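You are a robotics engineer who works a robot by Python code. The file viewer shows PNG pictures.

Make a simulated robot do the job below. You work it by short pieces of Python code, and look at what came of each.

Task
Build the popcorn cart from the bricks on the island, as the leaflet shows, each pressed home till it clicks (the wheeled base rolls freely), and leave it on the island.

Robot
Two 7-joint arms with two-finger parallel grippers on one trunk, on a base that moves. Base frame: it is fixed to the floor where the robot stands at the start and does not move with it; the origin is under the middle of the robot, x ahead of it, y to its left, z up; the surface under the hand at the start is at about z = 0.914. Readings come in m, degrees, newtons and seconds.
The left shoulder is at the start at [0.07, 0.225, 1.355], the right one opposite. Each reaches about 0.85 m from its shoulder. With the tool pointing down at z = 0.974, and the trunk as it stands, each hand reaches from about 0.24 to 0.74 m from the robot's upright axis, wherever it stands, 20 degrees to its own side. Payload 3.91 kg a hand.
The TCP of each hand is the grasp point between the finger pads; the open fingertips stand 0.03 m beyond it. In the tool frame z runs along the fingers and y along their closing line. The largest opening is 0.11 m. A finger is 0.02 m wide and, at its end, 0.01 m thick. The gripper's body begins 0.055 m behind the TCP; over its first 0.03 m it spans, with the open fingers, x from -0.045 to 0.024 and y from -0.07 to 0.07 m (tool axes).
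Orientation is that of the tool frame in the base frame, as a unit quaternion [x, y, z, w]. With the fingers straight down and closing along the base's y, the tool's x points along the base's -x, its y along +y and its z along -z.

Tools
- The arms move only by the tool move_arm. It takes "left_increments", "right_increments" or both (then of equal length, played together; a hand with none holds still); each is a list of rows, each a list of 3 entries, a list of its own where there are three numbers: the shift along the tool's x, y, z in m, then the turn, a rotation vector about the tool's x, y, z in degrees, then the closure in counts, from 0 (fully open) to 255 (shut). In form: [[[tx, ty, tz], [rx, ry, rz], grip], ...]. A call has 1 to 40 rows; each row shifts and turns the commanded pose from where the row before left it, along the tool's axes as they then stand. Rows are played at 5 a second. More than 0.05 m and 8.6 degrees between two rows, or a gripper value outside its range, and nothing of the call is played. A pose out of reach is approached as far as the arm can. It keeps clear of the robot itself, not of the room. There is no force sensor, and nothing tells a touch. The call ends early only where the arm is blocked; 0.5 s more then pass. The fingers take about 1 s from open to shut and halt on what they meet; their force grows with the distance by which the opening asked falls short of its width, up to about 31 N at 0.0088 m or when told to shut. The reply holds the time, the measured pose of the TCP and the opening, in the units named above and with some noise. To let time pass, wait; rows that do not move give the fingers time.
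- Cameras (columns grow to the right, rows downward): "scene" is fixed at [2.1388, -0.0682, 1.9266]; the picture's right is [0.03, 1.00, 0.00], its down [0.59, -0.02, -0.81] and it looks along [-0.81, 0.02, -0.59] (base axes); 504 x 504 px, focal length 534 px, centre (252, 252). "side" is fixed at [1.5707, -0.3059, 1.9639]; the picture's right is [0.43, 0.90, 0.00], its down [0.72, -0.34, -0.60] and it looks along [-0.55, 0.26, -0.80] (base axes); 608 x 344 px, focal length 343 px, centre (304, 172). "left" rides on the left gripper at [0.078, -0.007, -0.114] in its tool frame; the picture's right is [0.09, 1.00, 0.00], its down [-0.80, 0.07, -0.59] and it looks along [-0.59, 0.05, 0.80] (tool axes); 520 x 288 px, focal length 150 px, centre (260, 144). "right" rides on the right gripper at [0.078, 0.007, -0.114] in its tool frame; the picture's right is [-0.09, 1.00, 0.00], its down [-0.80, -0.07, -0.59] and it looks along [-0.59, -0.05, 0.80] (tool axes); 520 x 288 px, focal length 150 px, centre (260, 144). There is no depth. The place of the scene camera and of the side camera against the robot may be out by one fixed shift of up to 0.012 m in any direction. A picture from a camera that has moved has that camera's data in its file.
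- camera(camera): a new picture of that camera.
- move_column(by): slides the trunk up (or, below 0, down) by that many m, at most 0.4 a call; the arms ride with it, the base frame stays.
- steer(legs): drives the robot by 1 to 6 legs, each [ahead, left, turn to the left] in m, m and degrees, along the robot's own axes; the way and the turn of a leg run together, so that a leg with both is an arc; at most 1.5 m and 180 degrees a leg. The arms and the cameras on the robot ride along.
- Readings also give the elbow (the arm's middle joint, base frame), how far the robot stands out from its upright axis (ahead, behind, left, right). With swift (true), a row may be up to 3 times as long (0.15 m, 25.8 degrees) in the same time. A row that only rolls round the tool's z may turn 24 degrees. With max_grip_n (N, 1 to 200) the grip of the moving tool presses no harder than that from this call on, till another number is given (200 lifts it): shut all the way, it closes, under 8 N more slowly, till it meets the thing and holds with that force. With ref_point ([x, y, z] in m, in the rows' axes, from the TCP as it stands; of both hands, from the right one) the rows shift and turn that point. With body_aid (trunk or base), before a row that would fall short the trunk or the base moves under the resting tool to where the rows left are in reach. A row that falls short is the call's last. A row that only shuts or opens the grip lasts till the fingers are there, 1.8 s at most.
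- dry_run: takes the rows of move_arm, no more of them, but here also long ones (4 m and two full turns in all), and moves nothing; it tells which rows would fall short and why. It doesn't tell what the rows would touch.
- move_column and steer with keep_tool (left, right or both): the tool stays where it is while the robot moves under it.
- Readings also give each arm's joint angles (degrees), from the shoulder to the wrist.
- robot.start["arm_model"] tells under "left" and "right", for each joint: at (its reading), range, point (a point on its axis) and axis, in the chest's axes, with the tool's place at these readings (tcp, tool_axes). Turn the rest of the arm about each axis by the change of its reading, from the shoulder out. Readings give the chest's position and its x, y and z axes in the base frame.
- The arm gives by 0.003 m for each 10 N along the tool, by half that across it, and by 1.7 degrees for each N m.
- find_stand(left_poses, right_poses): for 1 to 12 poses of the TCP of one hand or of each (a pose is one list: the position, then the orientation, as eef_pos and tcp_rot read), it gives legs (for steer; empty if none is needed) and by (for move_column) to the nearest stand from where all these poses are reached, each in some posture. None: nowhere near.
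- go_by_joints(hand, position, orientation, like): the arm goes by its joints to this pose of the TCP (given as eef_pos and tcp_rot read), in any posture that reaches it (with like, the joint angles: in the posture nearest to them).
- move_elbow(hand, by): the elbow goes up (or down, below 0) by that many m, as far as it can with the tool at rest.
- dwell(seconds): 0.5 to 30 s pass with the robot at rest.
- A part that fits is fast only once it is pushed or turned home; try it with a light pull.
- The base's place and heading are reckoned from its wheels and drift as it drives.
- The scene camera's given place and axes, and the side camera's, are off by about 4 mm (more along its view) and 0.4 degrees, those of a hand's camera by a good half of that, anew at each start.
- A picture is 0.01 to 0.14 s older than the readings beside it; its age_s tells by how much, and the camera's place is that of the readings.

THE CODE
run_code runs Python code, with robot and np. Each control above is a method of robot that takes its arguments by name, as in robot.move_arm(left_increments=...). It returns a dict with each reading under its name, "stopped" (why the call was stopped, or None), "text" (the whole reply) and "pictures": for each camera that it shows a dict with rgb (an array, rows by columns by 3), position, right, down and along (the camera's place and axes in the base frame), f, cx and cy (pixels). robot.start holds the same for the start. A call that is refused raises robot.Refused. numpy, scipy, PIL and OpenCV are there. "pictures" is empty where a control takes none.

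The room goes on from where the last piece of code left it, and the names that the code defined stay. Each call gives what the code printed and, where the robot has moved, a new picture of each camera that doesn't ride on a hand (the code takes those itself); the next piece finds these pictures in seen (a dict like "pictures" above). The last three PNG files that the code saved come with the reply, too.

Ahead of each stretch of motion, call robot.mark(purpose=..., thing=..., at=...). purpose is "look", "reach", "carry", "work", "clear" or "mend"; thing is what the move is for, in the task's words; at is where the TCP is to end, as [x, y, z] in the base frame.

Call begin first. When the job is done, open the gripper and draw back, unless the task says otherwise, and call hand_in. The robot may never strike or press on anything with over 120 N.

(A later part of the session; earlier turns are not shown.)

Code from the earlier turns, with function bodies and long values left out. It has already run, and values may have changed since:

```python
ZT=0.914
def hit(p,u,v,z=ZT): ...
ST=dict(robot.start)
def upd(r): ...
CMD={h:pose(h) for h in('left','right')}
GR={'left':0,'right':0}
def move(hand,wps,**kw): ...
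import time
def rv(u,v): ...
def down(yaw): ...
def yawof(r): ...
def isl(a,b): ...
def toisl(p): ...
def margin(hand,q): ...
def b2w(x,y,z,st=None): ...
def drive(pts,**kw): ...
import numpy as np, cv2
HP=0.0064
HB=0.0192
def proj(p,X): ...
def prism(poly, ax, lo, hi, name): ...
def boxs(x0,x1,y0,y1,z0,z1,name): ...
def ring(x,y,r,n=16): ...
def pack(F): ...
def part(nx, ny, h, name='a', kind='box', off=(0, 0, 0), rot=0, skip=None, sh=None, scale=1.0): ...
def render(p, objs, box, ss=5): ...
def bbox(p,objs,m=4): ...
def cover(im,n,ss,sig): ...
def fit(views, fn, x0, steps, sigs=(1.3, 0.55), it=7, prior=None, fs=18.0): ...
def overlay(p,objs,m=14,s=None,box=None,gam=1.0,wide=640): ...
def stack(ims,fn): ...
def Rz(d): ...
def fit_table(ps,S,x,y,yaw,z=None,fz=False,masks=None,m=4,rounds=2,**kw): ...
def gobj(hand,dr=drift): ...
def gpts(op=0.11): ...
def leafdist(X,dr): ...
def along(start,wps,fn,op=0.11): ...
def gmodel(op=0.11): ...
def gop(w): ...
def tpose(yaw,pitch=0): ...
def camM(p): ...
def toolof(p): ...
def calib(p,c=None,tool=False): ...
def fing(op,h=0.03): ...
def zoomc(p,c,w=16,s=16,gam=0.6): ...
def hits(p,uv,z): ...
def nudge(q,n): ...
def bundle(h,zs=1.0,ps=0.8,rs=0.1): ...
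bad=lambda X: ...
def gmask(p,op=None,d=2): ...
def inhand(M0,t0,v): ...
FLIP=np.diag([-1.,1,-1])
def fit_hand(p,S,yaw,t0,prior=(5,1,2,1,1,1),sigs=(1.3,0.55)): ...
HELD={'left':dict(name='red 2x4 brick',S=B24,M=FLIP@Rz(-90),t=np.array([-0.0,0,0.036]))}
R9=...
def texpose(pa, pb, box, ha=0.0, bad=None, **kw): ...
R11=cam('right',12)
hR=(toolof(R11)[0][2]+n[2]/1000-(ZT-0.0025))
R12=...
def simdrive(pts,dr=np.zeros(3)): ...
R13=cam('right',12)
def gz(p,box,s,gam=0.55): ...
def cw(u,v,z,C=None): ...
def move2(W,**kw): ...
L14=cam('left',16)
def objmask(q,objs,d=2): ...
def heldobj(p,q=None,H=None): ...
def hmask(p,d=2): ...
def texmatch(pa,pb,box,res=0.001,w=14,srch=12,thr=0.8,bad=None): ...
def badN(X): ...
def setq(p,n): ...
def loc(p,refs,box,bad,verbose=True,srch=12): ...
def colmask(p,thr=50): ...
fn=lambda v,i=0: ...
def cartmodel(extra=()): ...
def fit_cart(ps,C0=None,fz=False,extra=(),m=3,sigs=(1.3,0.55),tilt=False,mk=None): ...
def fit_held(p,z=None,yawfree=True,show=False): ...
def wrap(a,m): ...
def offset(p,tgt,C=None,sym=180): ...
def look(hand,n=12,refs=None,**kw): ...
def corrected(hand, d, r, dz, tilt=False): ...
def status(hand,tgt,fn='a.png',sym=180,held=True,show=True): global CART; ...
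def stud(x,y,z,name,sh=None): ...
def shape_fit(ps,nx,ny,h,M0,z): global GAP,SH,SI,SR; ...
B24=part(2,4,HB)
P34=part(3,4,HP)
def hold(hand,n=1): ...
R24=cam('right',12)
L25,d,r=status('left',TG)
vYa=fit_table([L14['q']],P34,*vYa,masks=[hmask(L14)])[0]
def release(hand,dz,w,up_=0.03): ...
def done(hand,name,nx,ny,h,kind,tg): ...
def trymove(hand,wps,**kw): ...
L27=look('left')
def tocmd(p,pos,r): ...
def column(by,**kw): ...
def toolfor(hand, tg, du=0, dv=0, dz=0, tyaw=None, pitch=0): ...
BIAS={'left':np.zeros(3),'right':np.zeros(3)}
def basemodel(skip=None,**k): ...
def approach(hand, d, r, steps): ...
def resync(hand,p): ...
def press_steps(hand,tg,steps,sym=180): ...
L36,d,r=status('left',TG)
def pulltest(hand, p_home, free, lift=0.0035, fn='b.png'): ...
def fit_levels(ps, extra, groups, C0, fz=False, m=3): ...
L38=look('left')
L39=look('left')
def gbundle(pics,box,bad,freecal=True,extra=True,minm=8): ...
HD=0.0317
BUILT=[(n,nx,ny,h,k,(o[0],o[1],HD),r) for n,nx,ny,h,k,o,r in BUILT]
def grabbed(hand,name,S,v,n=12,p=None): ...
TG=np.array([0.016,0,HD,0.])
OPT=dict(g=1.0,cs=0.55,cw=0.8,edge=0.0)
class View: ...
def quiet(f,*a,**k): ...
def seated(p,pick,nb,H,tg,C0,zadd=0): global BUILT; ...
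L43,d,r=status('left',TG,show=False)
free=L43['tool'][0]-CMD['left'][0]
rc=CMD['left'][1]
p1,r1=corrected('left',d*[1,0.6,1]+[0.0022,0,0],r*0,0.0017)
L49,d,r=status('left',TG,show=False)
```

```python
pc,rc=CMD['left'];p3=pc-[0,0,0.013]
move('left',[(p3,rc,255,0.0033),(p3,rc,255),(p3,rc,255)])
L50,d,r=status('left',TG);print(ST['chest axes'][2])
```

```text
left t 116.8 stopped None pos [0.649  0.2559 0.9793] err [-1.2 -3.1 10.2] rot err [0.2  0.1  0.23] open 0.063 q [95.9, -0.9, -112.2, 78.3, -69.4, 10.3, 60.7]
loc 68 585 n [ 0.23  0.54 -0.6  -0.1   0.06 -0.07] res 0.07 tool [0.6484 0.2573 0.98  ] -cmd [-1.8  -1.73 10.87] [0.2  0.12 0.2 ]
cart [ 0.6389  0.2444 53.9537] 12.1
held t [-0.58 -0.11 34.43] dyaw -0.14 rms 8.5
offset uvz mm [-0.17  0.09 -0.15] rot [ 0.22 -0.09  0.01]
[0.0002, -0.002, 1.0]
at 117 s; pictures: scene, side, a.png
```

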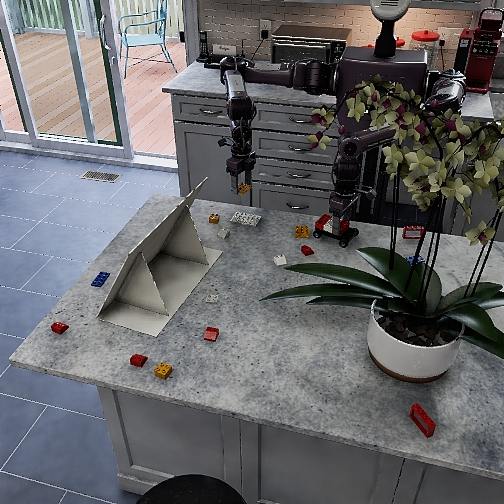

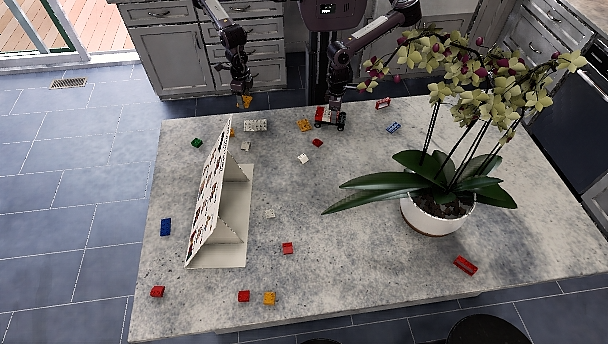

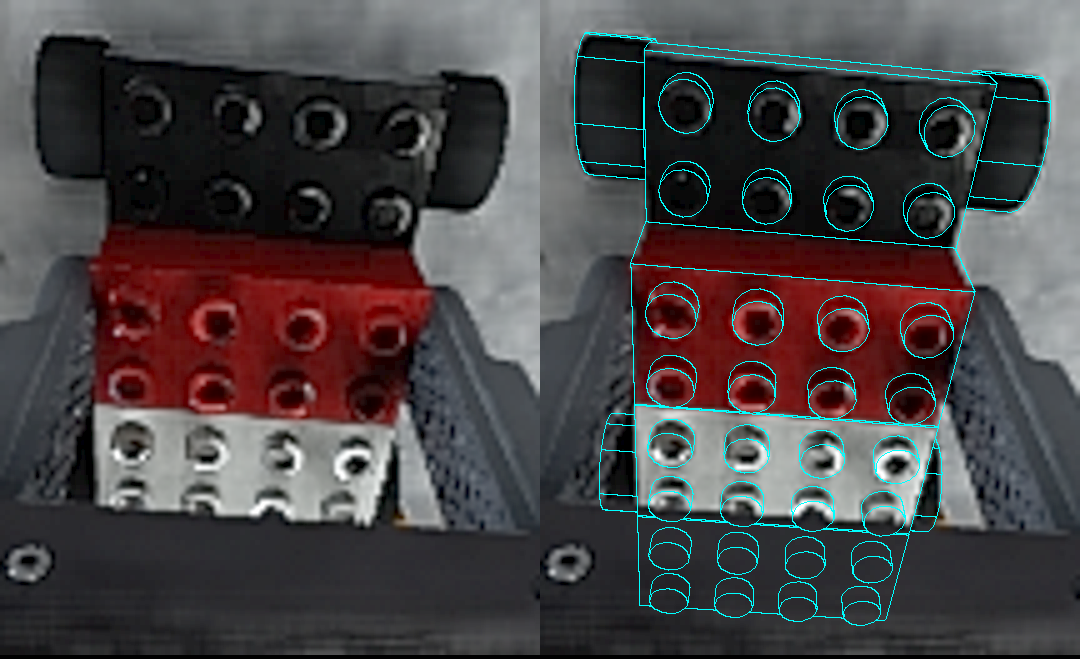

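```python
L51,dh,dc=pulltest('left',L50,np.array([-0.0003,0,-0.0008]))
P24=part(2,4,HP)
c=hit(L39['q'],937/2.5,200/2.5,ZT+0.006);v,e,o=fit_table([L39['q']],P24,c[0],c[1],20,masks=[gmask(L39)]);print(v,e);vBa=v;stack([overlay(L39['q'],o)],'a.png')
```

```text
left t 118.0 stopped None pos [0.6484 0.2574 0.9833] err [-0.3  0.1 -1. ] rot err [ 0.41 -0.05  0.23] open 0.063 q [96.4, -0.5, -111.5, 79.5, -70.0, 10.0, 61.5]
loc 69 596 n [-0.16 -0.2  -0.43  0.01  0.04 -0.01] res 0.07 tool [0.6483 0.2566 0.9831] -cmd [-0.32 -0.76 -1.18] [0.34 0.07 0.34]
hand rose 3.12 cart rose 3.15 [ 0.6387  0.2432 54.075   0.0025]
[ 0.7827  0.4688 17.6049] 8.712190462734341
at 118 s; pictures: scene, side, b.png, a.png
```

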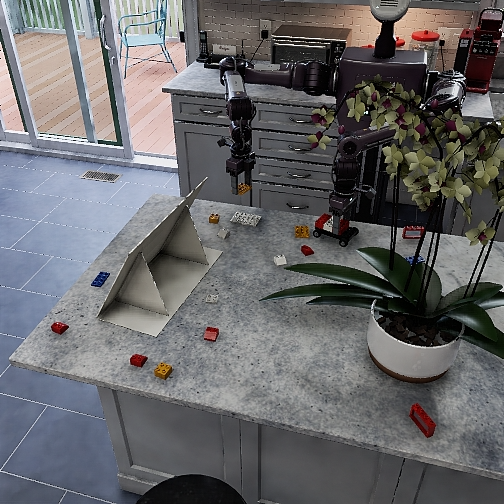

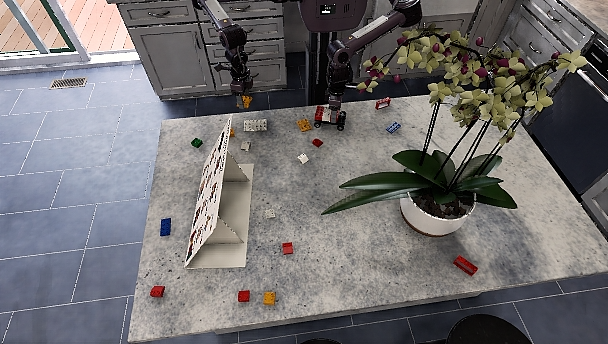

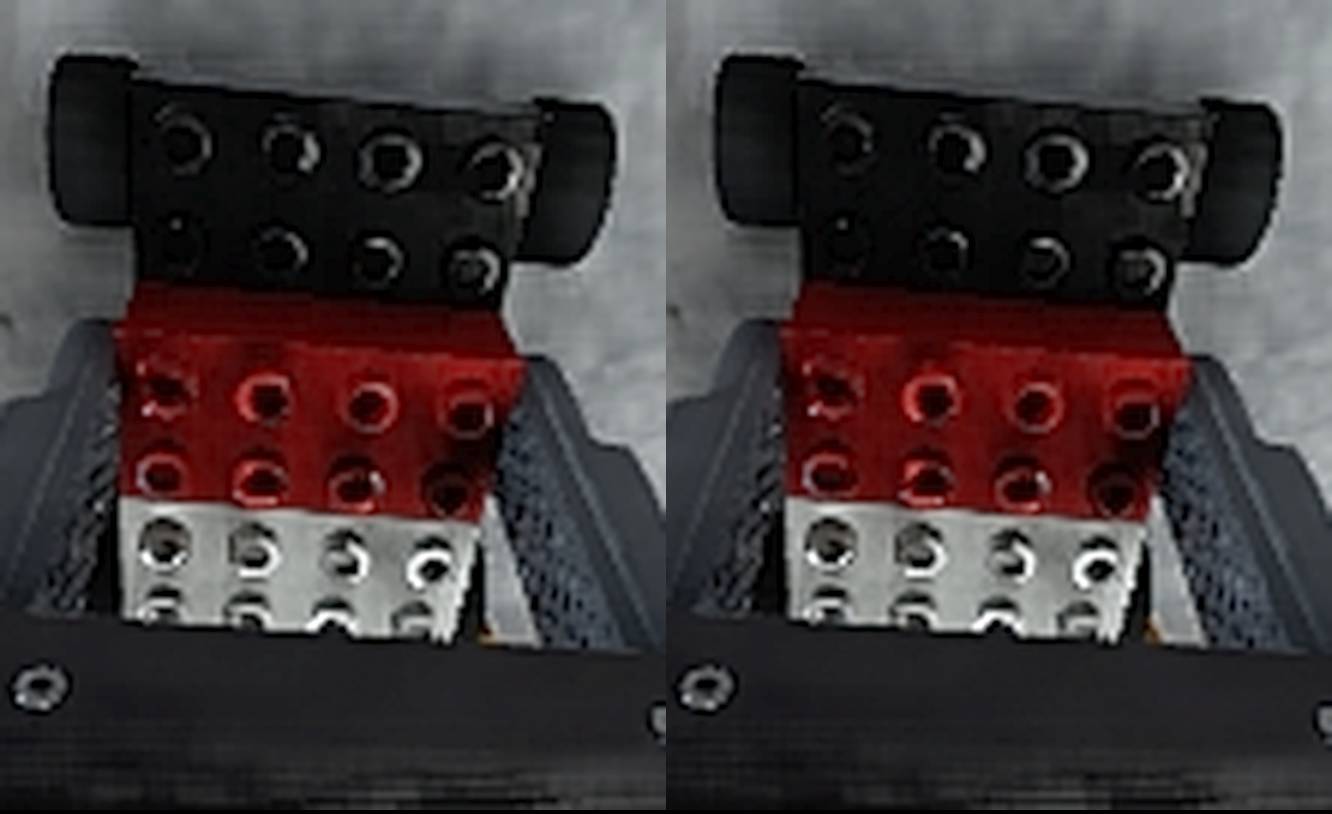

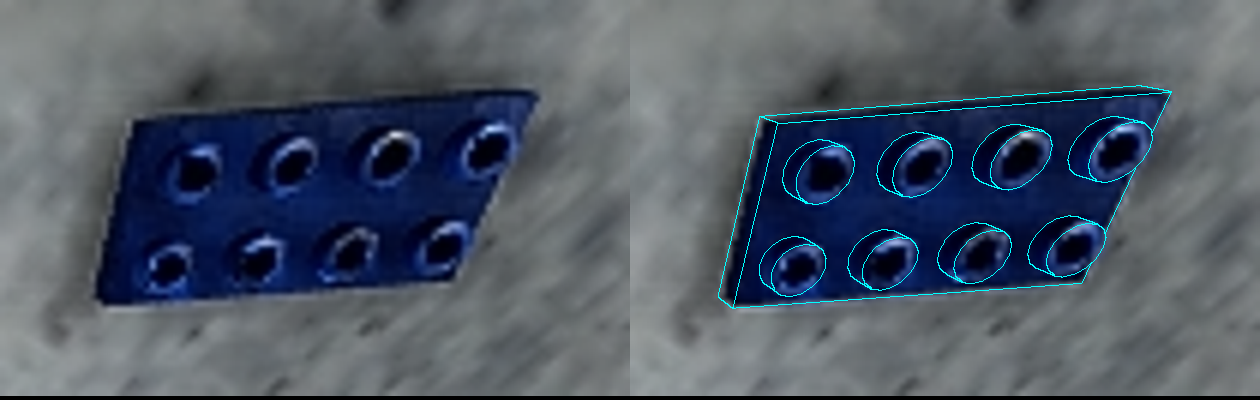

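```python
pc,rc=CMD['left'];U=Rz(54.05)[:,0];p=pc+0.03*U
robot.mark(purpose='carry',thing='cart',at=(p-[0,0,0.0035]).tolist())
move('left',[(p,rc,255,0.01),(p-[0,0,0.0034],rc,255,0.002),(p-[0,0,0.0034],rc,255)])
robot.mark(purpose='clear',thing='red 2x4 brick',at=(p+[0,0,0.035]).tolist())
move('left',release('left',0.0,0.082,0.04)[1:]);done('left','red 2x4',2,4,HB,'box',TG)
L52=look('left');CART=fit_cart([L52],C0=np.r_[np.array([0.6387,0.2432])+0.03*U[:2],54.05])[0];print(CART)
HELD['right']['t'][2]=R11['tool'][0][2]-ZT if 'tool' in R11 else hR
n,k,e=texpose(R9,R11,(1.1,1.45,-0.45,0.15),ha=-R9['n'][2]/1000,bad=bad);hR=toolof(R11)[0][2]+n[2]/1000-(ZT-R9['n'][2]/1000);print('hR',hR)
HELD['right']['t'][2]=hR
t=np.mean([fit_held(p)[1] for p in(R11,R12,R13,R24)],0);HELD['right']['t']=t;fit_hand(R11,P34,0,t,prior=(5,1,3,.05,.05,1))
TG=np.array([0.008,0,HD+HB,0.])
ph,rh=toolfor('right',TG,dz=0.02,tyaw=0)
g=np.array([vBa[0],vBa[1],ZT+0.0315]);rg=down(vBa[2]-180)
robot.mark(purpose='carry',thing='yellow 3x4 plate',at=toolfor('right',TG,tyaw=0)[0].tolist())
move2({'left':[(np.array([0.745,0.42,1.03]),down(-155),gop(0.086),0.04),(g+[0,0,0.025],rg,gop(0.086),0.025)],
       'right':[(ph+[-0.02,-0.04,0.015],rh,255,0.042),(ph,rh,255,0.025),(ph,rh,255),(ph,rh,255)]})
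R53,d,r=status('right',TG)
```

```text
left t 119.5 stopped None pos [0.6683 0.2814 0.9797] err [ 2.  -0.2 -1.2] rot err [0.36 0.05 0.23] open 0.063 q [97.3, 3.7, -113.4, 81.8, -68.4, 10.3, 59.6]
left t 121.2 stopped None pos [0.6657 0.2807 1.0207] err [-0.6 -0.9 -0.2] rot err [ 0.41 -0.05  0.23] open 0.0816 q [101.1, 4.9, -110.1, 84.3, -72.2, 12.8, 60.3]
loc 70 639 n [ 0.93  0.98 -0.59  0.02  0.   -0.17] res 0.07 tool [0.665  0.281  1.0206] -cmd [-1.24 -0.6  -0.29] [0.33 0.06 0.32]
[ 0.6571  0.2675 54.1566]
hR 0.030587649913182635
held t [ 0.61  0.02 30.59] dyaw -0.14 rms 14.1
held t [ 0.73 -0.02 30.59] dyaw -0.13 rms 14.6
held t [ 0.23 -0.11 30.59] dyaw -0.57 rms 13.5
held t [ 0.42  0.   30.59] dyaw -0.29 rms 13.7
in hand t [-0.06 -0.03 31.84] rot [-0.03 -0.03 -0.19] rms 13.7
left t 124.9 stopped None pos [0.7822 0.4677 0.97  ] err [-0.5 -1.1 -0.5] rot err [0.19 0.26 0.23] open 0.0861 q [102.8, 29.7, -125.2, 86.5, -62.1, 12.6, 1.1]
right t 124.9 stopped None pos [0.6648 0.2726 1.0159] err [ 2.7 -1.8  0.4] rot err [ 0.05  0.15 -0.05] open 0.063 q [103.5, 14.5, -113.5, 92.5, -69.3, 12.1, 96.6]
loc 71 284 n [-0.23  1.67 -0.37 -0.01 -0.05  0.03] res 0.05 tool [0.6648 0.2732 1.0152] -cmd [ 2.73 -1.19 -0.32] [ 0.02  0.06 -0.15]
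cart [ 0.6571  0.2674 54.0225] 10.8
held t [ 0.43 -0.01 30.59] dyaw -0.08 rms 13.2
offset uvz mm [ 0.69 -2.84 19.68] rot [ 0.06  0.02 -0.01]
at 125 s; pictures: scene, side, a.png
```

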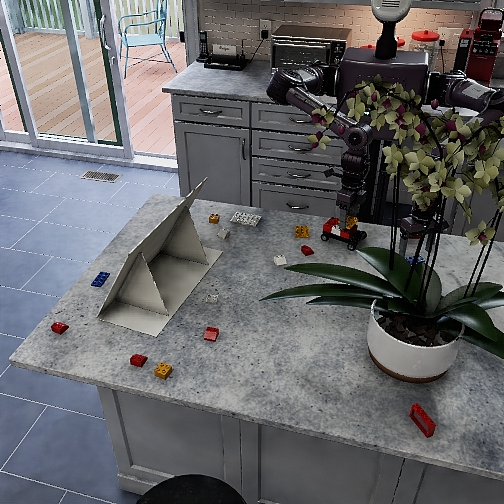

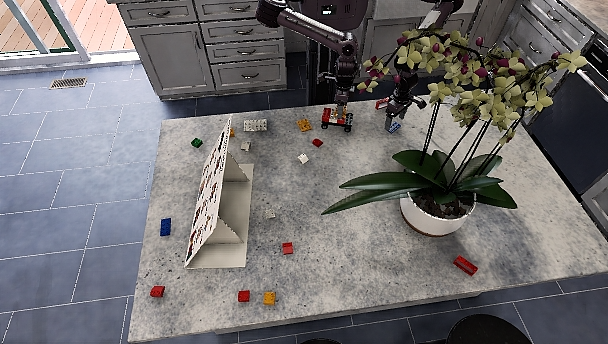

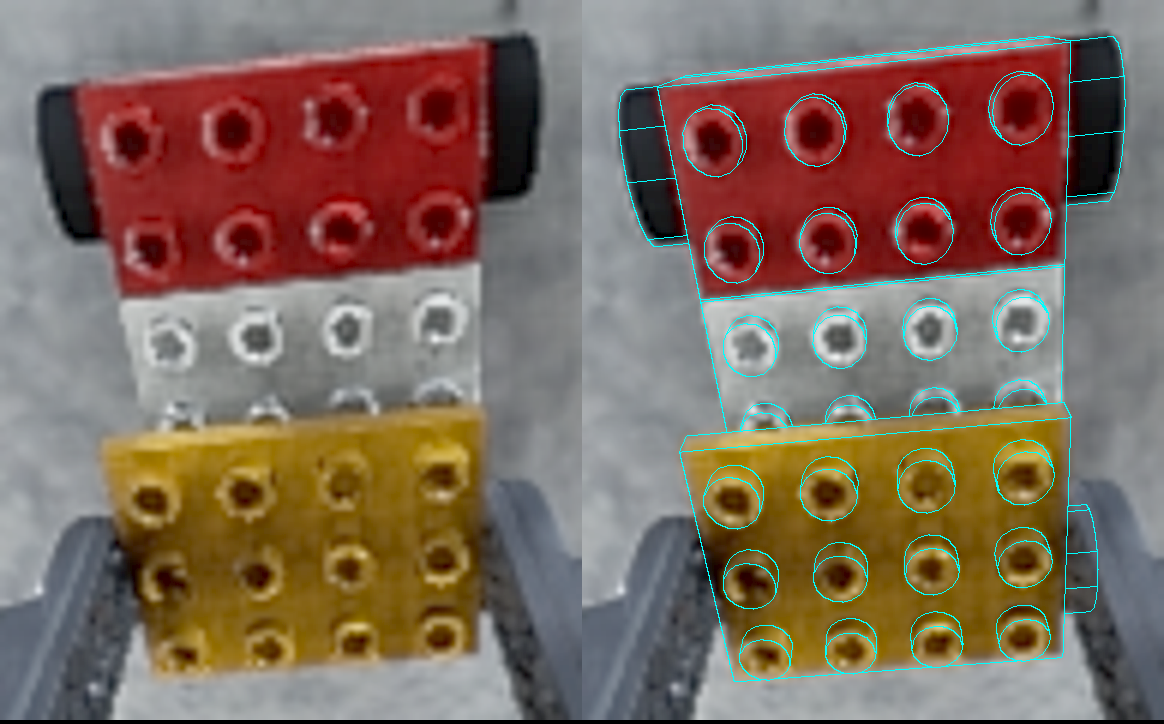

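```python
REF=[L14,L27,L38,L39,R13,R53]
HELD['right']['t']=np.array([0.0003,0,0.0309])
def fine(hand,d,r,dz,du=0,dv=0,step=0.004,yawgain=0.9,nh=2):
    p,rr=corrected(hand,d-[du,dv,0],r*[0,0,yawgain if abs(r[2])>0.15 else 0],dz)
    return move(hand,[(p,rr,255,step)]+[(p,rr,255)]*nh)
d,r=offset(R53,TG)
fine('right',d,r,0.0062,step=0.0045)
R54,d,r=status('right',TG,show=False)
if max(abs(d[0]),abs(d[1]))>0.0004 or abs(r[2])>0.3:
    fine('right',d,r,0.0053);R55,d,r=status('right',TG,show=False)
```

```text
offset uvz mm [ 0.88 -2.82 19.36] rot [ 0.06  0.02 -0.01]
right t 125.9 stopped None pos [0.6619 0.2734 1.0006] err [ 2.6 -1.9 -1.7] rot err [ 0.05  0.15 -0.05] open 0.063 q [101.8, 14.4, -114.2, 92.4, -68.2, 10.5, 96.7]
loc 72 465 n [-0.37  0.55  0.24 -0.04 -0.05 -0.06] res 0.05 tool [0.6619 0.2739 1.0001] -cmd [ 2.68 -1.45 -2.19] [-0.04  0.08 -0.17]
cart [ 0.657   0.2674 54.0307] 10.4
held t [ 0.04 -0.12 30.9 ] dyaw -0.04 rms 12.4
offset uvz mm [-0.17 -0.13  4.33] rot [ 0.04  0.08 -0.04]
at 126 s; pictures: scene, side
```

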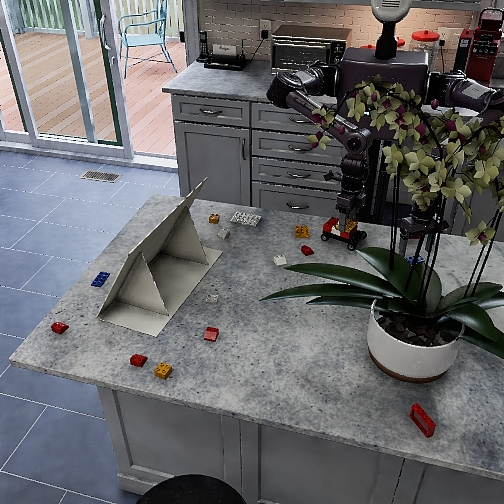

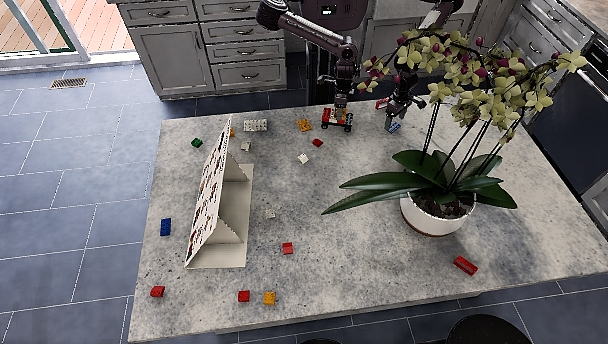

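```python
def sink(hand,dz,du=0,dv=0,step=0.0013,nh=2):
    pc,rc=CMD[hand];p=pc+Rz(CART[2])@[du,dv,-dz]
    return move(hand,[(p,rc,GR[hand],step)]+[(p,rc,GR[hand])]*nh)
robot.mark(purpose='work',thing='yellow 3x4 plate',at=toolfor('right',TG,tyaw=0)[0].tolist())
sink('right',0.0033)
R56,d,r=status('right',TG,show=False)
```

```text
right t 127.0 stopped None pos [0.6623 0.2729 0.9982] err [ 3.  -2.4 -0.8] rot err [ 0.    0.   -0.05] open 0.063 q [101.6, 14.2, -114.3, 92.1, -68.1, 10.3, 96.6]
loc 73 457 n [-1.    0.83  0.59 -0.   -0.14  0.04] res 0.05 tool [0.6621 0.2741 0.9986] -cmd [ 2.85 -1.22 -0.42] [-0.04  0.04 -0.16]
cart [ 0.6573  0.2673 54.1098] 9.6
held t [-1.35 -0.15 30.9 ] dyaw 0.4 rms 12.4
offset uvz mm [0.03 0.1  2.81] rot [ 0.01  0.05 -0.11]
at 127 s; pictures: scene, side
```

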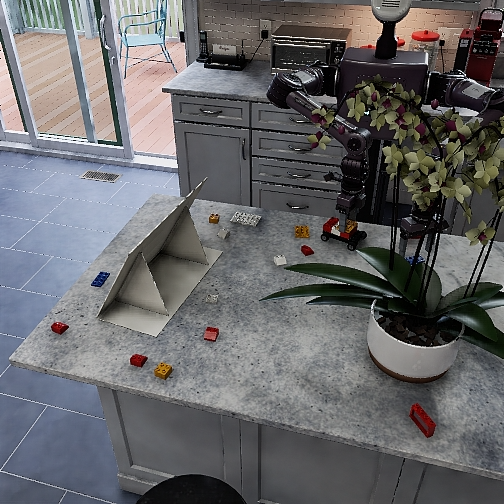

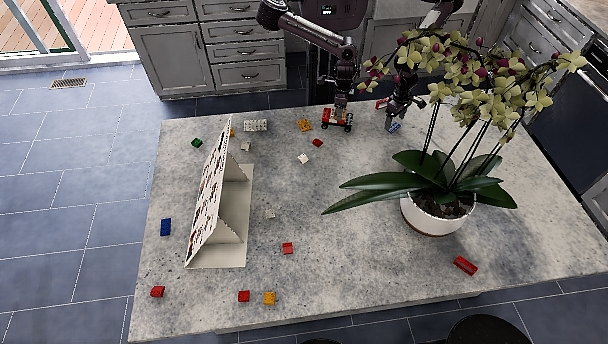

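```python
sink('right',0.0125,step=0.0032)
R57,d,r=status('right',TG);print(ST['chest axes'][2])
stack([np.hstack([gz(x,(205,30,315,165),5,0.8) for x in(R54,R56,R57)])],'b.png')
```

```text
right t 128.3 stopped None pos [0.6641 0.2758 0.9975] err [ 4.8  0.5 11. ] rot err [ 0.41 -0.3  -0.  ] open 0.063 q [102.0, 13.6, -115.3, 91.5, -66.7, 10.8, 96.7]
loc 74 442 n [-0.89 -0.22  0.64  0.06 -0.12 -0.16] res 0.05 tool [0.6638 0.2766 0.9978] -cmd [ 4.5   1.25 11.23] [ 0.19 -0.43 -0.15]
cart [ 0.6591  0.2698 54.0921] 9.5
held t [-1.6  -0.17 30.9 ] dyaw 0.5 rms 13.0
offset uvz mm [0.11 0.11 1.95] rot [-0.24 -0.41 -0.08]
[0.0021, 0.0003, 1.0]
at 128 s; pictures: scene, side, a.png, b.png
```

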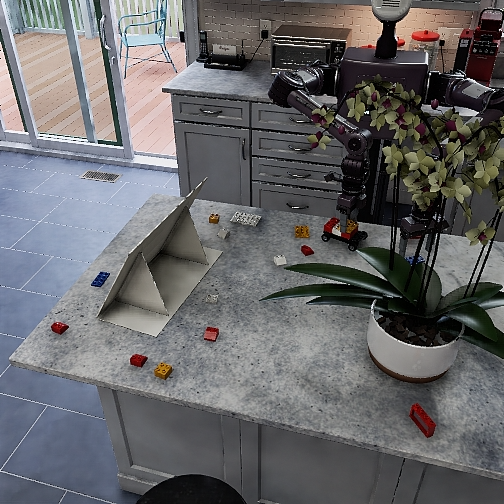

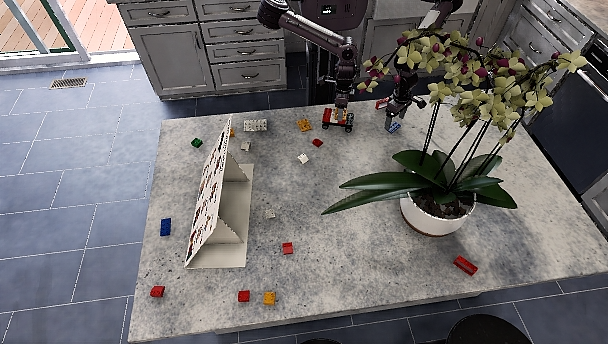

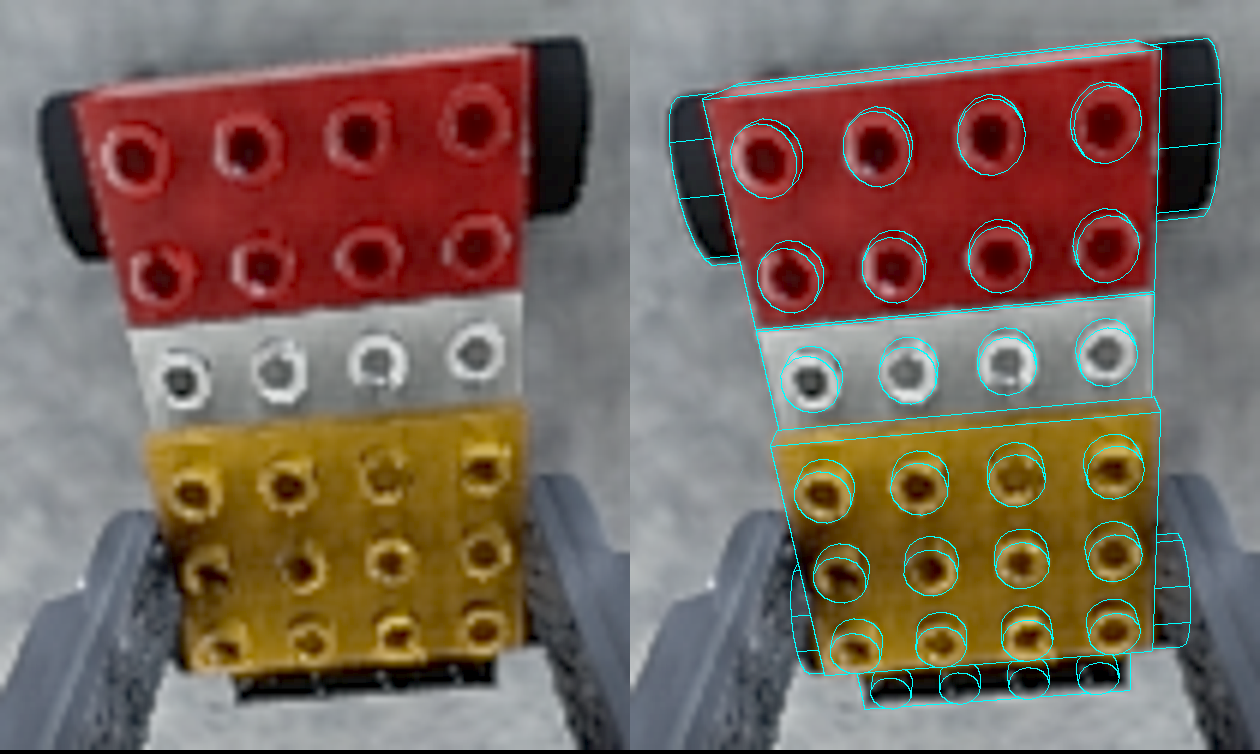

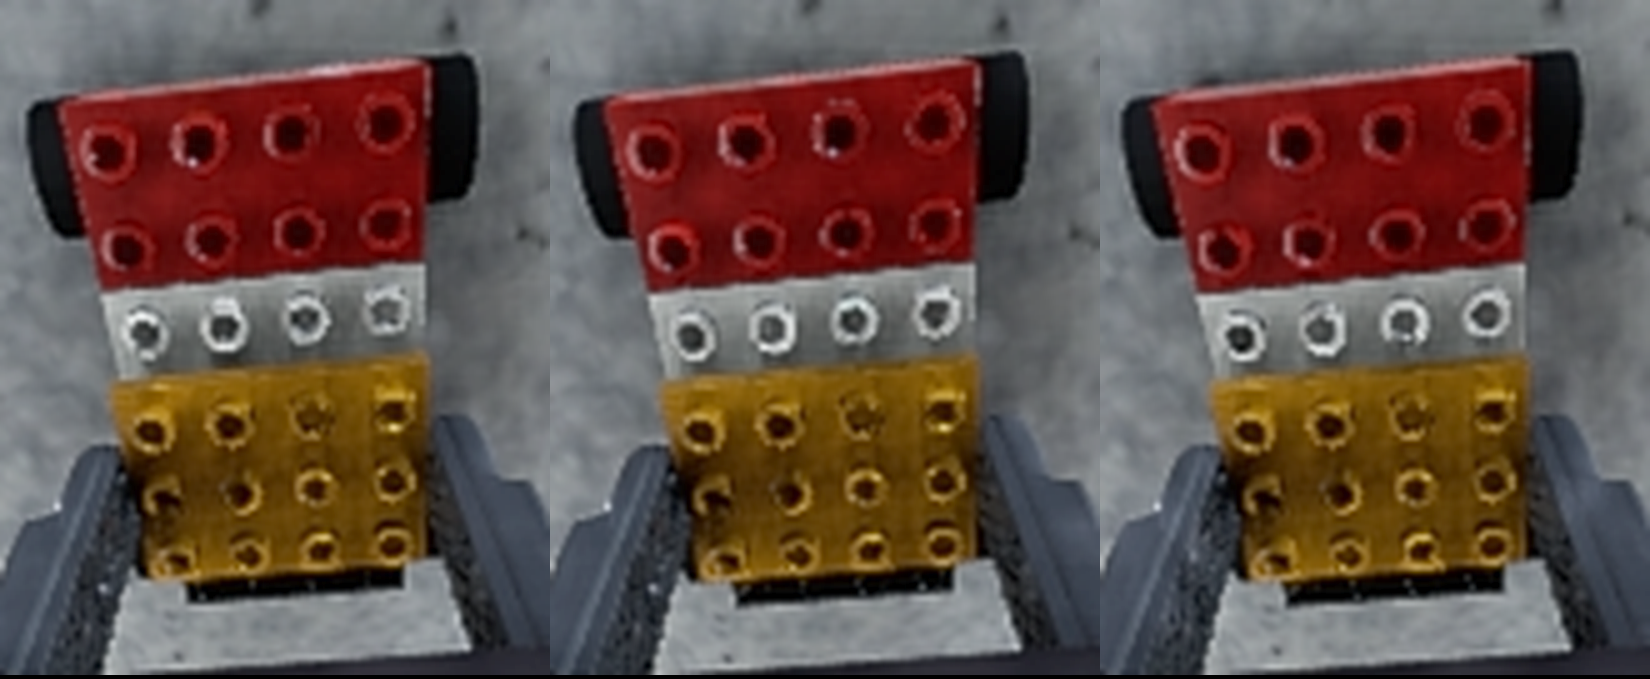

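```python
sink('right',0.0035,step=0.002)
R58,d,r=status('right',TG,show=False,held=False);print(ST['chest axes'][2])
```

```text
right t 129.2 stopped None pos [0.6634 0.2755 0.996 ] err [ 4.1  0.2 13. ] rot err [ 0.41 -0.3  -0.  ] open 0.063 q [101.6, 13.5, -115.5, 91.3, -66.6, 10.6, 96.6]
loc 75 438 n [-1.27  1.21  0.5   0.08 -0.06 -0.  ] res 0.05 tool [0.6637 0.2764 0.9951] -cmd [ 4.44  1.08 12.05] [ 0.19 -0.35 -0.14]
cart [ 0.659   0.2697 54.1001] 9.5
offset uvz mm [ 0.09  0.09 -0.73] rot [-0.17 -0.36 -0.08]
[0.002, 0.0004, 1.0]
at 129 s; pictures: scene, side
```

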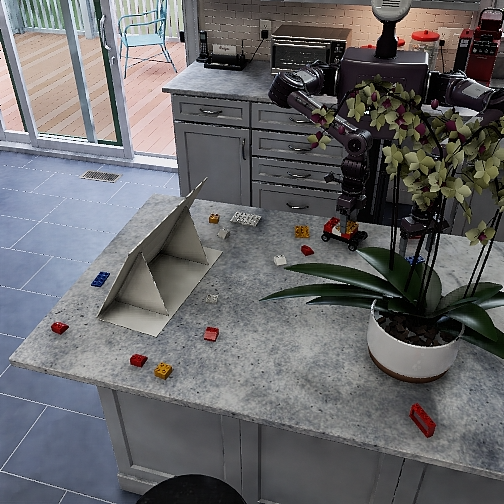

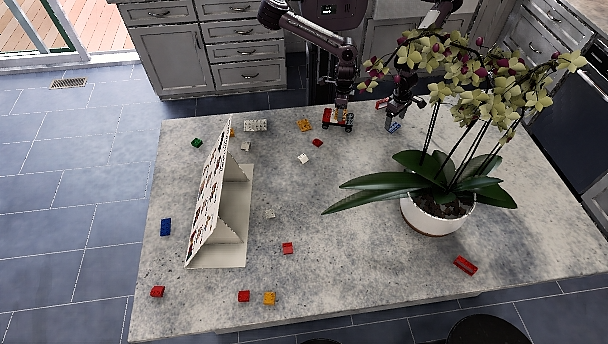

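```python
R59,dh,dc=pulltest('right',R58,np.array([0.0027,-0.0014,-0.001]))
L60=look('left');v,e,o=fit_table([L60['q']],P24,*vBa,masks=[gmask(L60)]);print(v,e);vBa=v;stack([overlay(L60['q'],o)],'a.png')
vYa=fit_table([R13['q'],L14['q']],P34,*vYa,masks=[hmask(R13),L14['xm'] if 'xm' in L14 else gmask(L14)])[0];print(vYa)
```

```text
right t 130.5 stopped None pos [0.665  0.2775 0.9975] err [ 4.  -0.3 -2.1] rot err [ 0.2  0.1 -0. ] open 0.063 q [102.0, 13.4, -115.0, 91.7, -67.4, 10.9, 97.0]
loc 76 440 n [-0.86  1.01  0.38  0.06  0.04  0.02] res 0.05 tool [0.6645 0.2769 0.9971] -cmd [ 3.52 -0.96 -2.51] [ 0.03  0.15 -0.13]
hand rose 1.99 cart rose 1.93 [ 0.6598  0.2701 54.1214  0.0003]
loc 77 381 n [ 0.76 -0.58 -0.41 -0.03  0.11  0.  ] res 0.11 tool [0.7813 0.4673 0.9707] -cmd [-1.33 -1.48  0.22] [0.32 0.29 0.27]
[ 0.7829  0.4679 17.6026] 9.371452016006954
[ 0.6114  0.1338 86.3202]
at 130 s; pictures: scene, side, b.png, a.png
```

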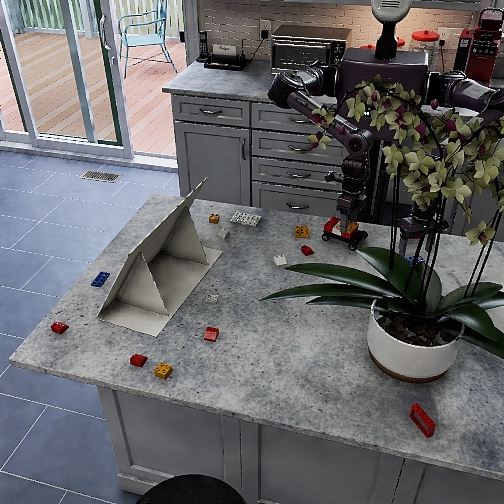

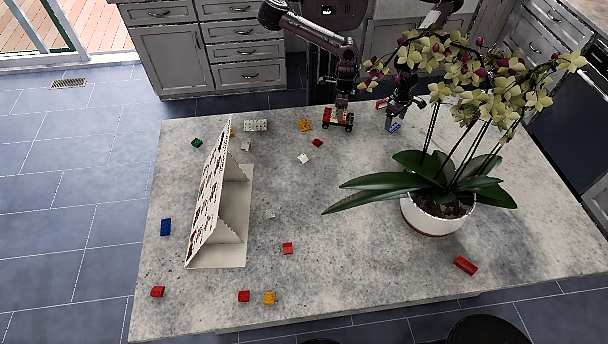

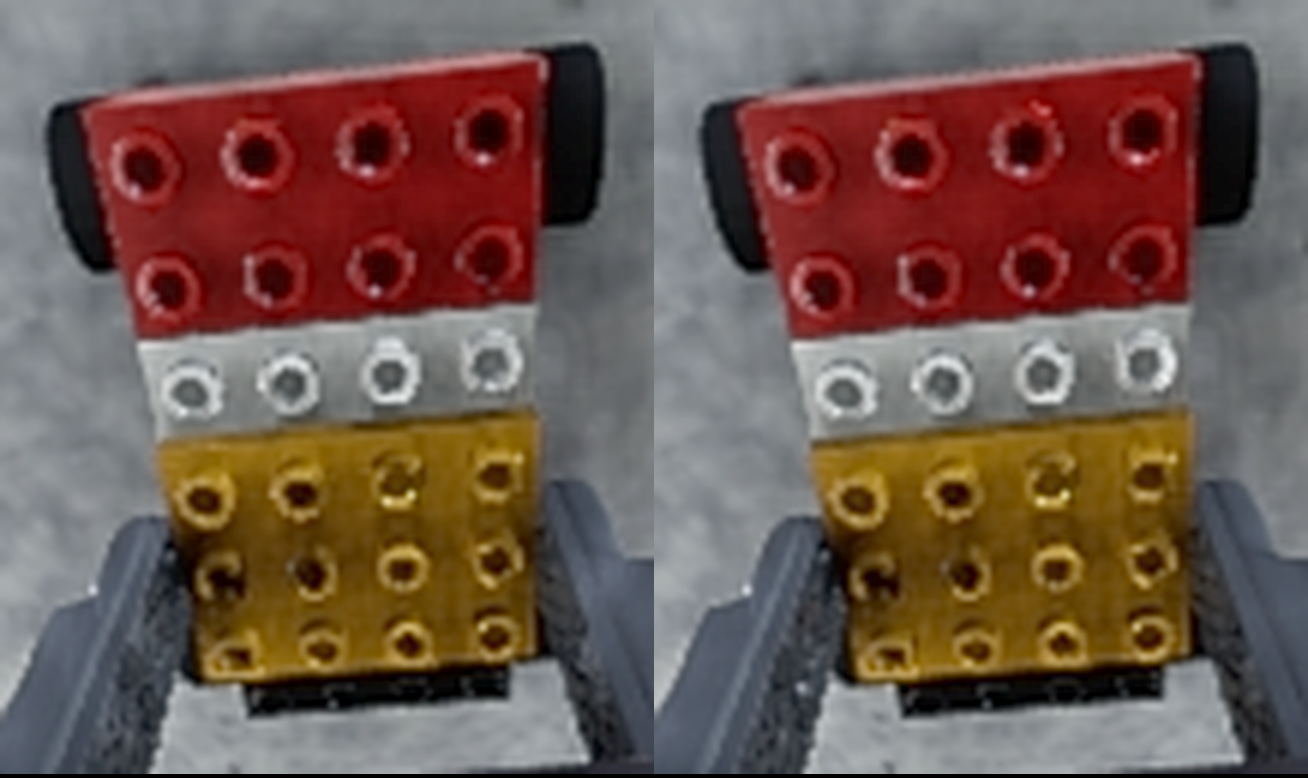

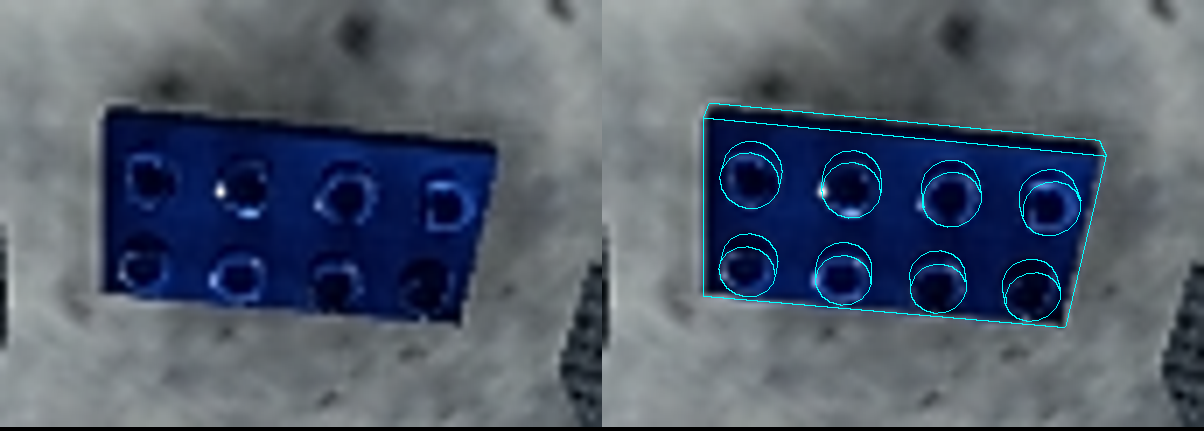

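```python
robot.mark(purpose='clear',thing='yellow 3x4 plate',at=(CMD['right'][0]+[0,0,0.02]).tolist())
move('right',release('right',0.0024,0.082,0.022));done('right','yellow 3x4',3,4,HP,'box',TG)
R61=look('right');CART=fit_cart([R61],C0=[0.6598,0.2701,54.12])[0];print(CART)
pg,rg=tocmd(L60,[vBa[0],vBa[1],ZT+0.0318],down(vBa[2]-180))
g=np.array([vYa[0],vYa[1],ZT+0.0315]);BIAS['right']=np.array([0.002,-0.001,-0.001])
robot.mark(purpose='reach',thing='yellow 3x4 plate and blue 2x4 plate',at=g.tolist())
move2({'left':[(pg+[0,0,0.006],rg,gop(0.08),0.005),(pg,rg,gop(0.076),0.002)],
       'right':[(np.array([0.622,0.165,1.018]),down(80),gop(0.086),0.035),(g+[0,0,0.022]-BIAS['right'],down(vYa[2]),gop(0.086),0.018),(g+[0,0,0.022]-BIAS['right'],down(vYa[2]),gop(0.086))]})
L62=look('left');v,e,o=fit_table([L62['q']],P24,*vBa,masks=[gmask(L62)]);vBa=v;print('blue in tool',L62['tool'][1].T@(np.r_[v[:2],ZT]-L62['tool'][0]));ims=[overlay(L62['q'],o)]
R63=look('right');v,e,o=fit_table([R63['q']],P34,*vYa,masks=[gmask(R63)]);vYa=v;print(v,'yellow in tool',R63['tool'][1].T@(np.r_[v[:2],ZT]-R63['tool'][0]));ims.append(overlay(R63['q'],o));stack(ims,'a.png')
```

```text
right t 132.3 stopped None pos [0.6645 0.2759 1.0171] err [ 3.5 -1.9 -2.1] rot err [ 0.2  0.1 -0. ] open 0.0818 q [103.8, 14.1, -113.4, 92.5, -69.4, 12.5, 97.0]
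loc 78 502 n [-1.94  0.15  0.39  0.08 -0.11 -0.  ] res 0.05 tool [0.6642 0.2764 1.0176] -cmd [ 3.22 -1.45 -1.58] [ 0.05  0.07 -0.16]
[ 0.6599  0.2697 54.3612]
left t 135.1 stopped None pos [0.784  0.4674 0.946 ] err [-0.3 -2.   0.4] rot err [0.23 0.03 0.16] open 0.0759 q [99.7, 28.7, -126.1, 84.2, -59.5, 11.2, 0.1]
right t 135.1 stopped None pos [0.6124 0.1334 0.9675] err [ 3.  -1.4 -1. ] rot err [-0.15  0.49 -0.62] open 0.0858 q [105.3, 35.4, -126.8, 102.7, -60.7, 6.3, 52.3]
loc 79 285 n [-0.96 -0.56  0.04 -0.    0.02 -0.02] res 0.11 tool [0.7819 0.4667 0.947 ] -cmd [-2.39 -2.68  1.42] [0.22 0.16 0.1 ]
blue in tool [ 0.0015 -0.0009  0.033 ]
loc 80 343 n [-0.57  0.47  0.75  0.1  -0.08  0.03] res 0.06 tool [0.612  0.1358 0.9668] -cmd [ 2.61  0.92 -1.67] [-0.13  0.36 -0.54]
[ 0.6117  0.1356 86.3483] yellow in tool [0.0001 0.     0.0528]
at 135 s; pictures: scene, side, a.png
```

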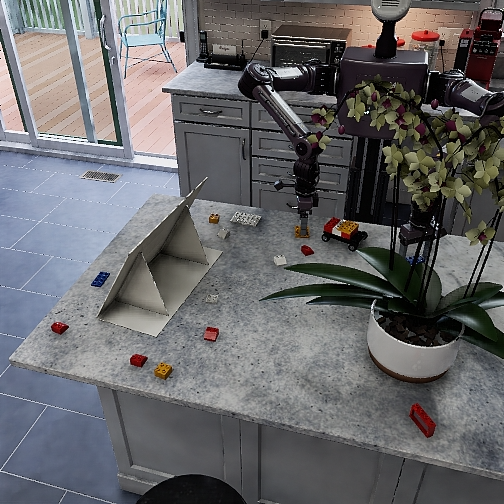

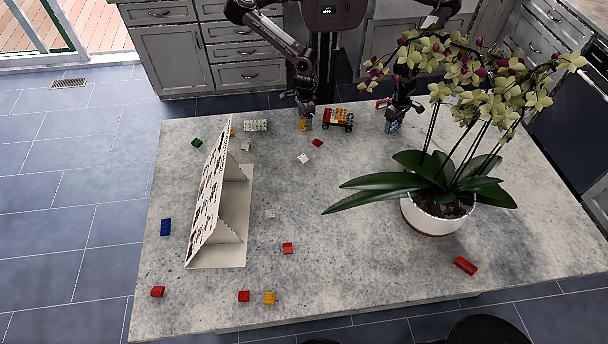

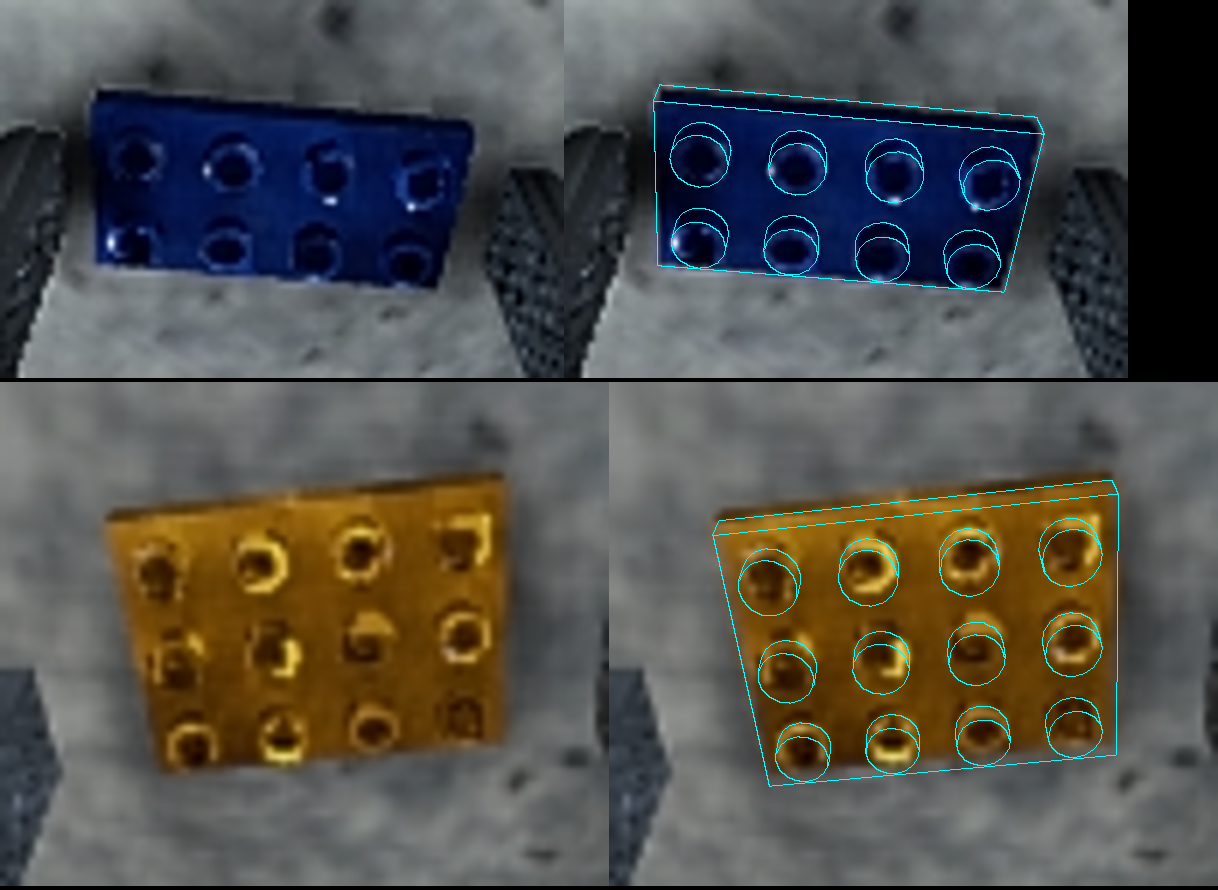

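```python
import re
OPT.update(lc=12.0,ll=0.5)
def pkey(l):
    if l=='bg': return 'bg'
    if l[0]=='p' and l[1].isdigit(): return re.match(r'p\d+',l).group(0)
    if l=='hub' or l.endswith('pane'): return l
    return l[0]
def _res(s,objs,sig=0.55,full=False):
    im,nm=render(s.p,objs+s.occ,s.box,s.ss);n=len(nm);C0=cover(im,n,s.ss,sig);I=s.I
    if sig>0.8: I=cv2.GaussianBlur(s.I,(0,0),np.sqrt(sig**2-0.3))
    I=I[s.W].astype(np.float64);out=[];labs=list(nm);keys=[(l if l.endswith('pane') else pkey(l)) for l in labs];uk=sorted(set(keys));G=np.array([[k==u for u in uk] for k in keys],float)
    if not hasattr(s,'big'): s.big=[u for u,a in zip(uk,C0[s.W].sum(0)@G) if a>150]
    for C,J,lam in((C0,I[:,:1],OPT['ll']),(cv2.GaussianBlur(C0,(0,0),OPT['cs'],borderType=cv2.BORDER_REPLICATE).reshape(C0.shape),I[:,1:],OPT['lc'])):
        C=C[s.W].astype(np.float64);Pg=C@G;cols=[C,Pg]
        for u in s.big:
            w=Pg[:,uk.index(u)] if u in uk else np.zeros(len(C));cols.append(np.c_[w*s.x,w*s.y,w*s.x*s.y,w*s.x**2,w*s.y**2])
        A=np.hstack(cols);reg=np.r_[np.full(n,lam),np.full(len(uk),0.01),np.full(A.shape[1]-n-len(uk),0.02)]
        mu=J.mean(0);co=np.linalg.solve(A.T@A+np.diag(reg),A.T@(J-mu));r=J-mu-A@co;out.append(r.ravel());out.append([np.sqrt(np.sum(lam*co[:n]**2)/40)]*40)
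    return np.concatenate(out)
View.res=_res
v,e,o=fit_table([R63['q']],P34,*vYa,masks=[gmask(R63)]);print(v,e);ims=[overlay(R63['q'],o)];vYa=v
v,e,o=fit_table([L62['q']],P24,*vBa,masks=[gmask(L62)]);print(v,e);ims.append(overlay(L62['q'],o));vBa=v;stack(ims,'a.png')
def fit_joint(p,H,C0,built=None,prior=(1.5,0.2,0.2),sigs=(0.9,0.55)):
    global BUILT
    B=BUILT;BUILT=B if built is None else built;S=cartmodel();BUILT=B;pt,Mt=p['tool']
    def fn(v,i=0): return [(S,Rz(v[2]),np.array([v[0],v[1],ZT])),(H['S'],Mt@Rz(v[5])@H['M'],pt+Mt@(H['t']+[v[3]/1000,v[4]/1000,0]),H.get('pr',1))]
    v=np.r_[C0[:3],0,0,0];v,e=fit([View(p['q'],fn(v),m=3,mask=gmask(p,d=1))],fn,v,[3e-4,3e-4,.4,.3,.3,.4],prior=np.r_[.05,.05,20,prior],sigs=sigs,it=6)
    return v,e,fn(v)
def test(p,H,tg,C0,nb):
    v,e,o=fit_joint(p,H,C0,BUILT[:nb]);X=o[1][2];d=Rz(-v[2])@(X-np.r_[v[:2],ZT])-tg;M=Rz(-v[2])@o[1][1]
    print(p['id'],'off',(d*1000).round(2),'yaw',round(wrap(np.degrees(np.arctan2(M[1,0],M[0,0])),180),2),'held',v[3:].round(2),round(e,1))
t0=time.time()
test(R58,dict(S=P34,M=FLIP,t=np.array([0.0003,0,R58['tool'][0][2]-ZT-HD-HB])),[0.008,0,HD+HB],[0.659,0.2697,54.1],3)
test(R58,dict(S=P34,M=FLIP,t=np.array([0.0003,0,0.0309])),[0.008,0,HD+HB],[0.659,0.2697,54.1],3)
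test(L50,dict(S=B24,M=FLIP,t=np.array([-0.0002,0,0.0344])),[0.016,0,HD],[0.6389,0.2444,54.0],2)
test(L36,dict(S=B24,M=FLIP,t=np.array([-0.0008,0,0.0343])),[-0.016,0,HD],[0.6428,0.25,54.4],1)
test(L25,dict(S=B24,M=FLIP@Rz(-90),t=np.array([0,0,0.0358])),[-0.048,0,HD],[0.6483,0.2565,54.0],0)
print(time.time()-t0)
```

```text
[ 0.6114  0.1335 86.4846] 11.919942796164909
[ 0.7828  0.4681 17.5034] 8.181043211199311
75 off [-0.48  0.09 -0.01] yaw -0.26 held [0.66 0.09 0.12] 8.7
75 off [-0.06  0.05 -0.73] yaw -0.21 held [0.24 0.06 0.07] 8.7
68 off [-0.03  0.13 -0.11] yaw -0.23 held [ 0.03 -0.1   0.11] 10.6
54 off [0.74 0.09 0.04] yaw -0.05 held [-0.    0.14  0.03] 11.1
43 off [ 0.18 -0.21 -0.05] yaw -0.11 held [ 0.18  0.05 -0.05] 8.2
14.872649669647217
at 135 s; pictures: a.png
```

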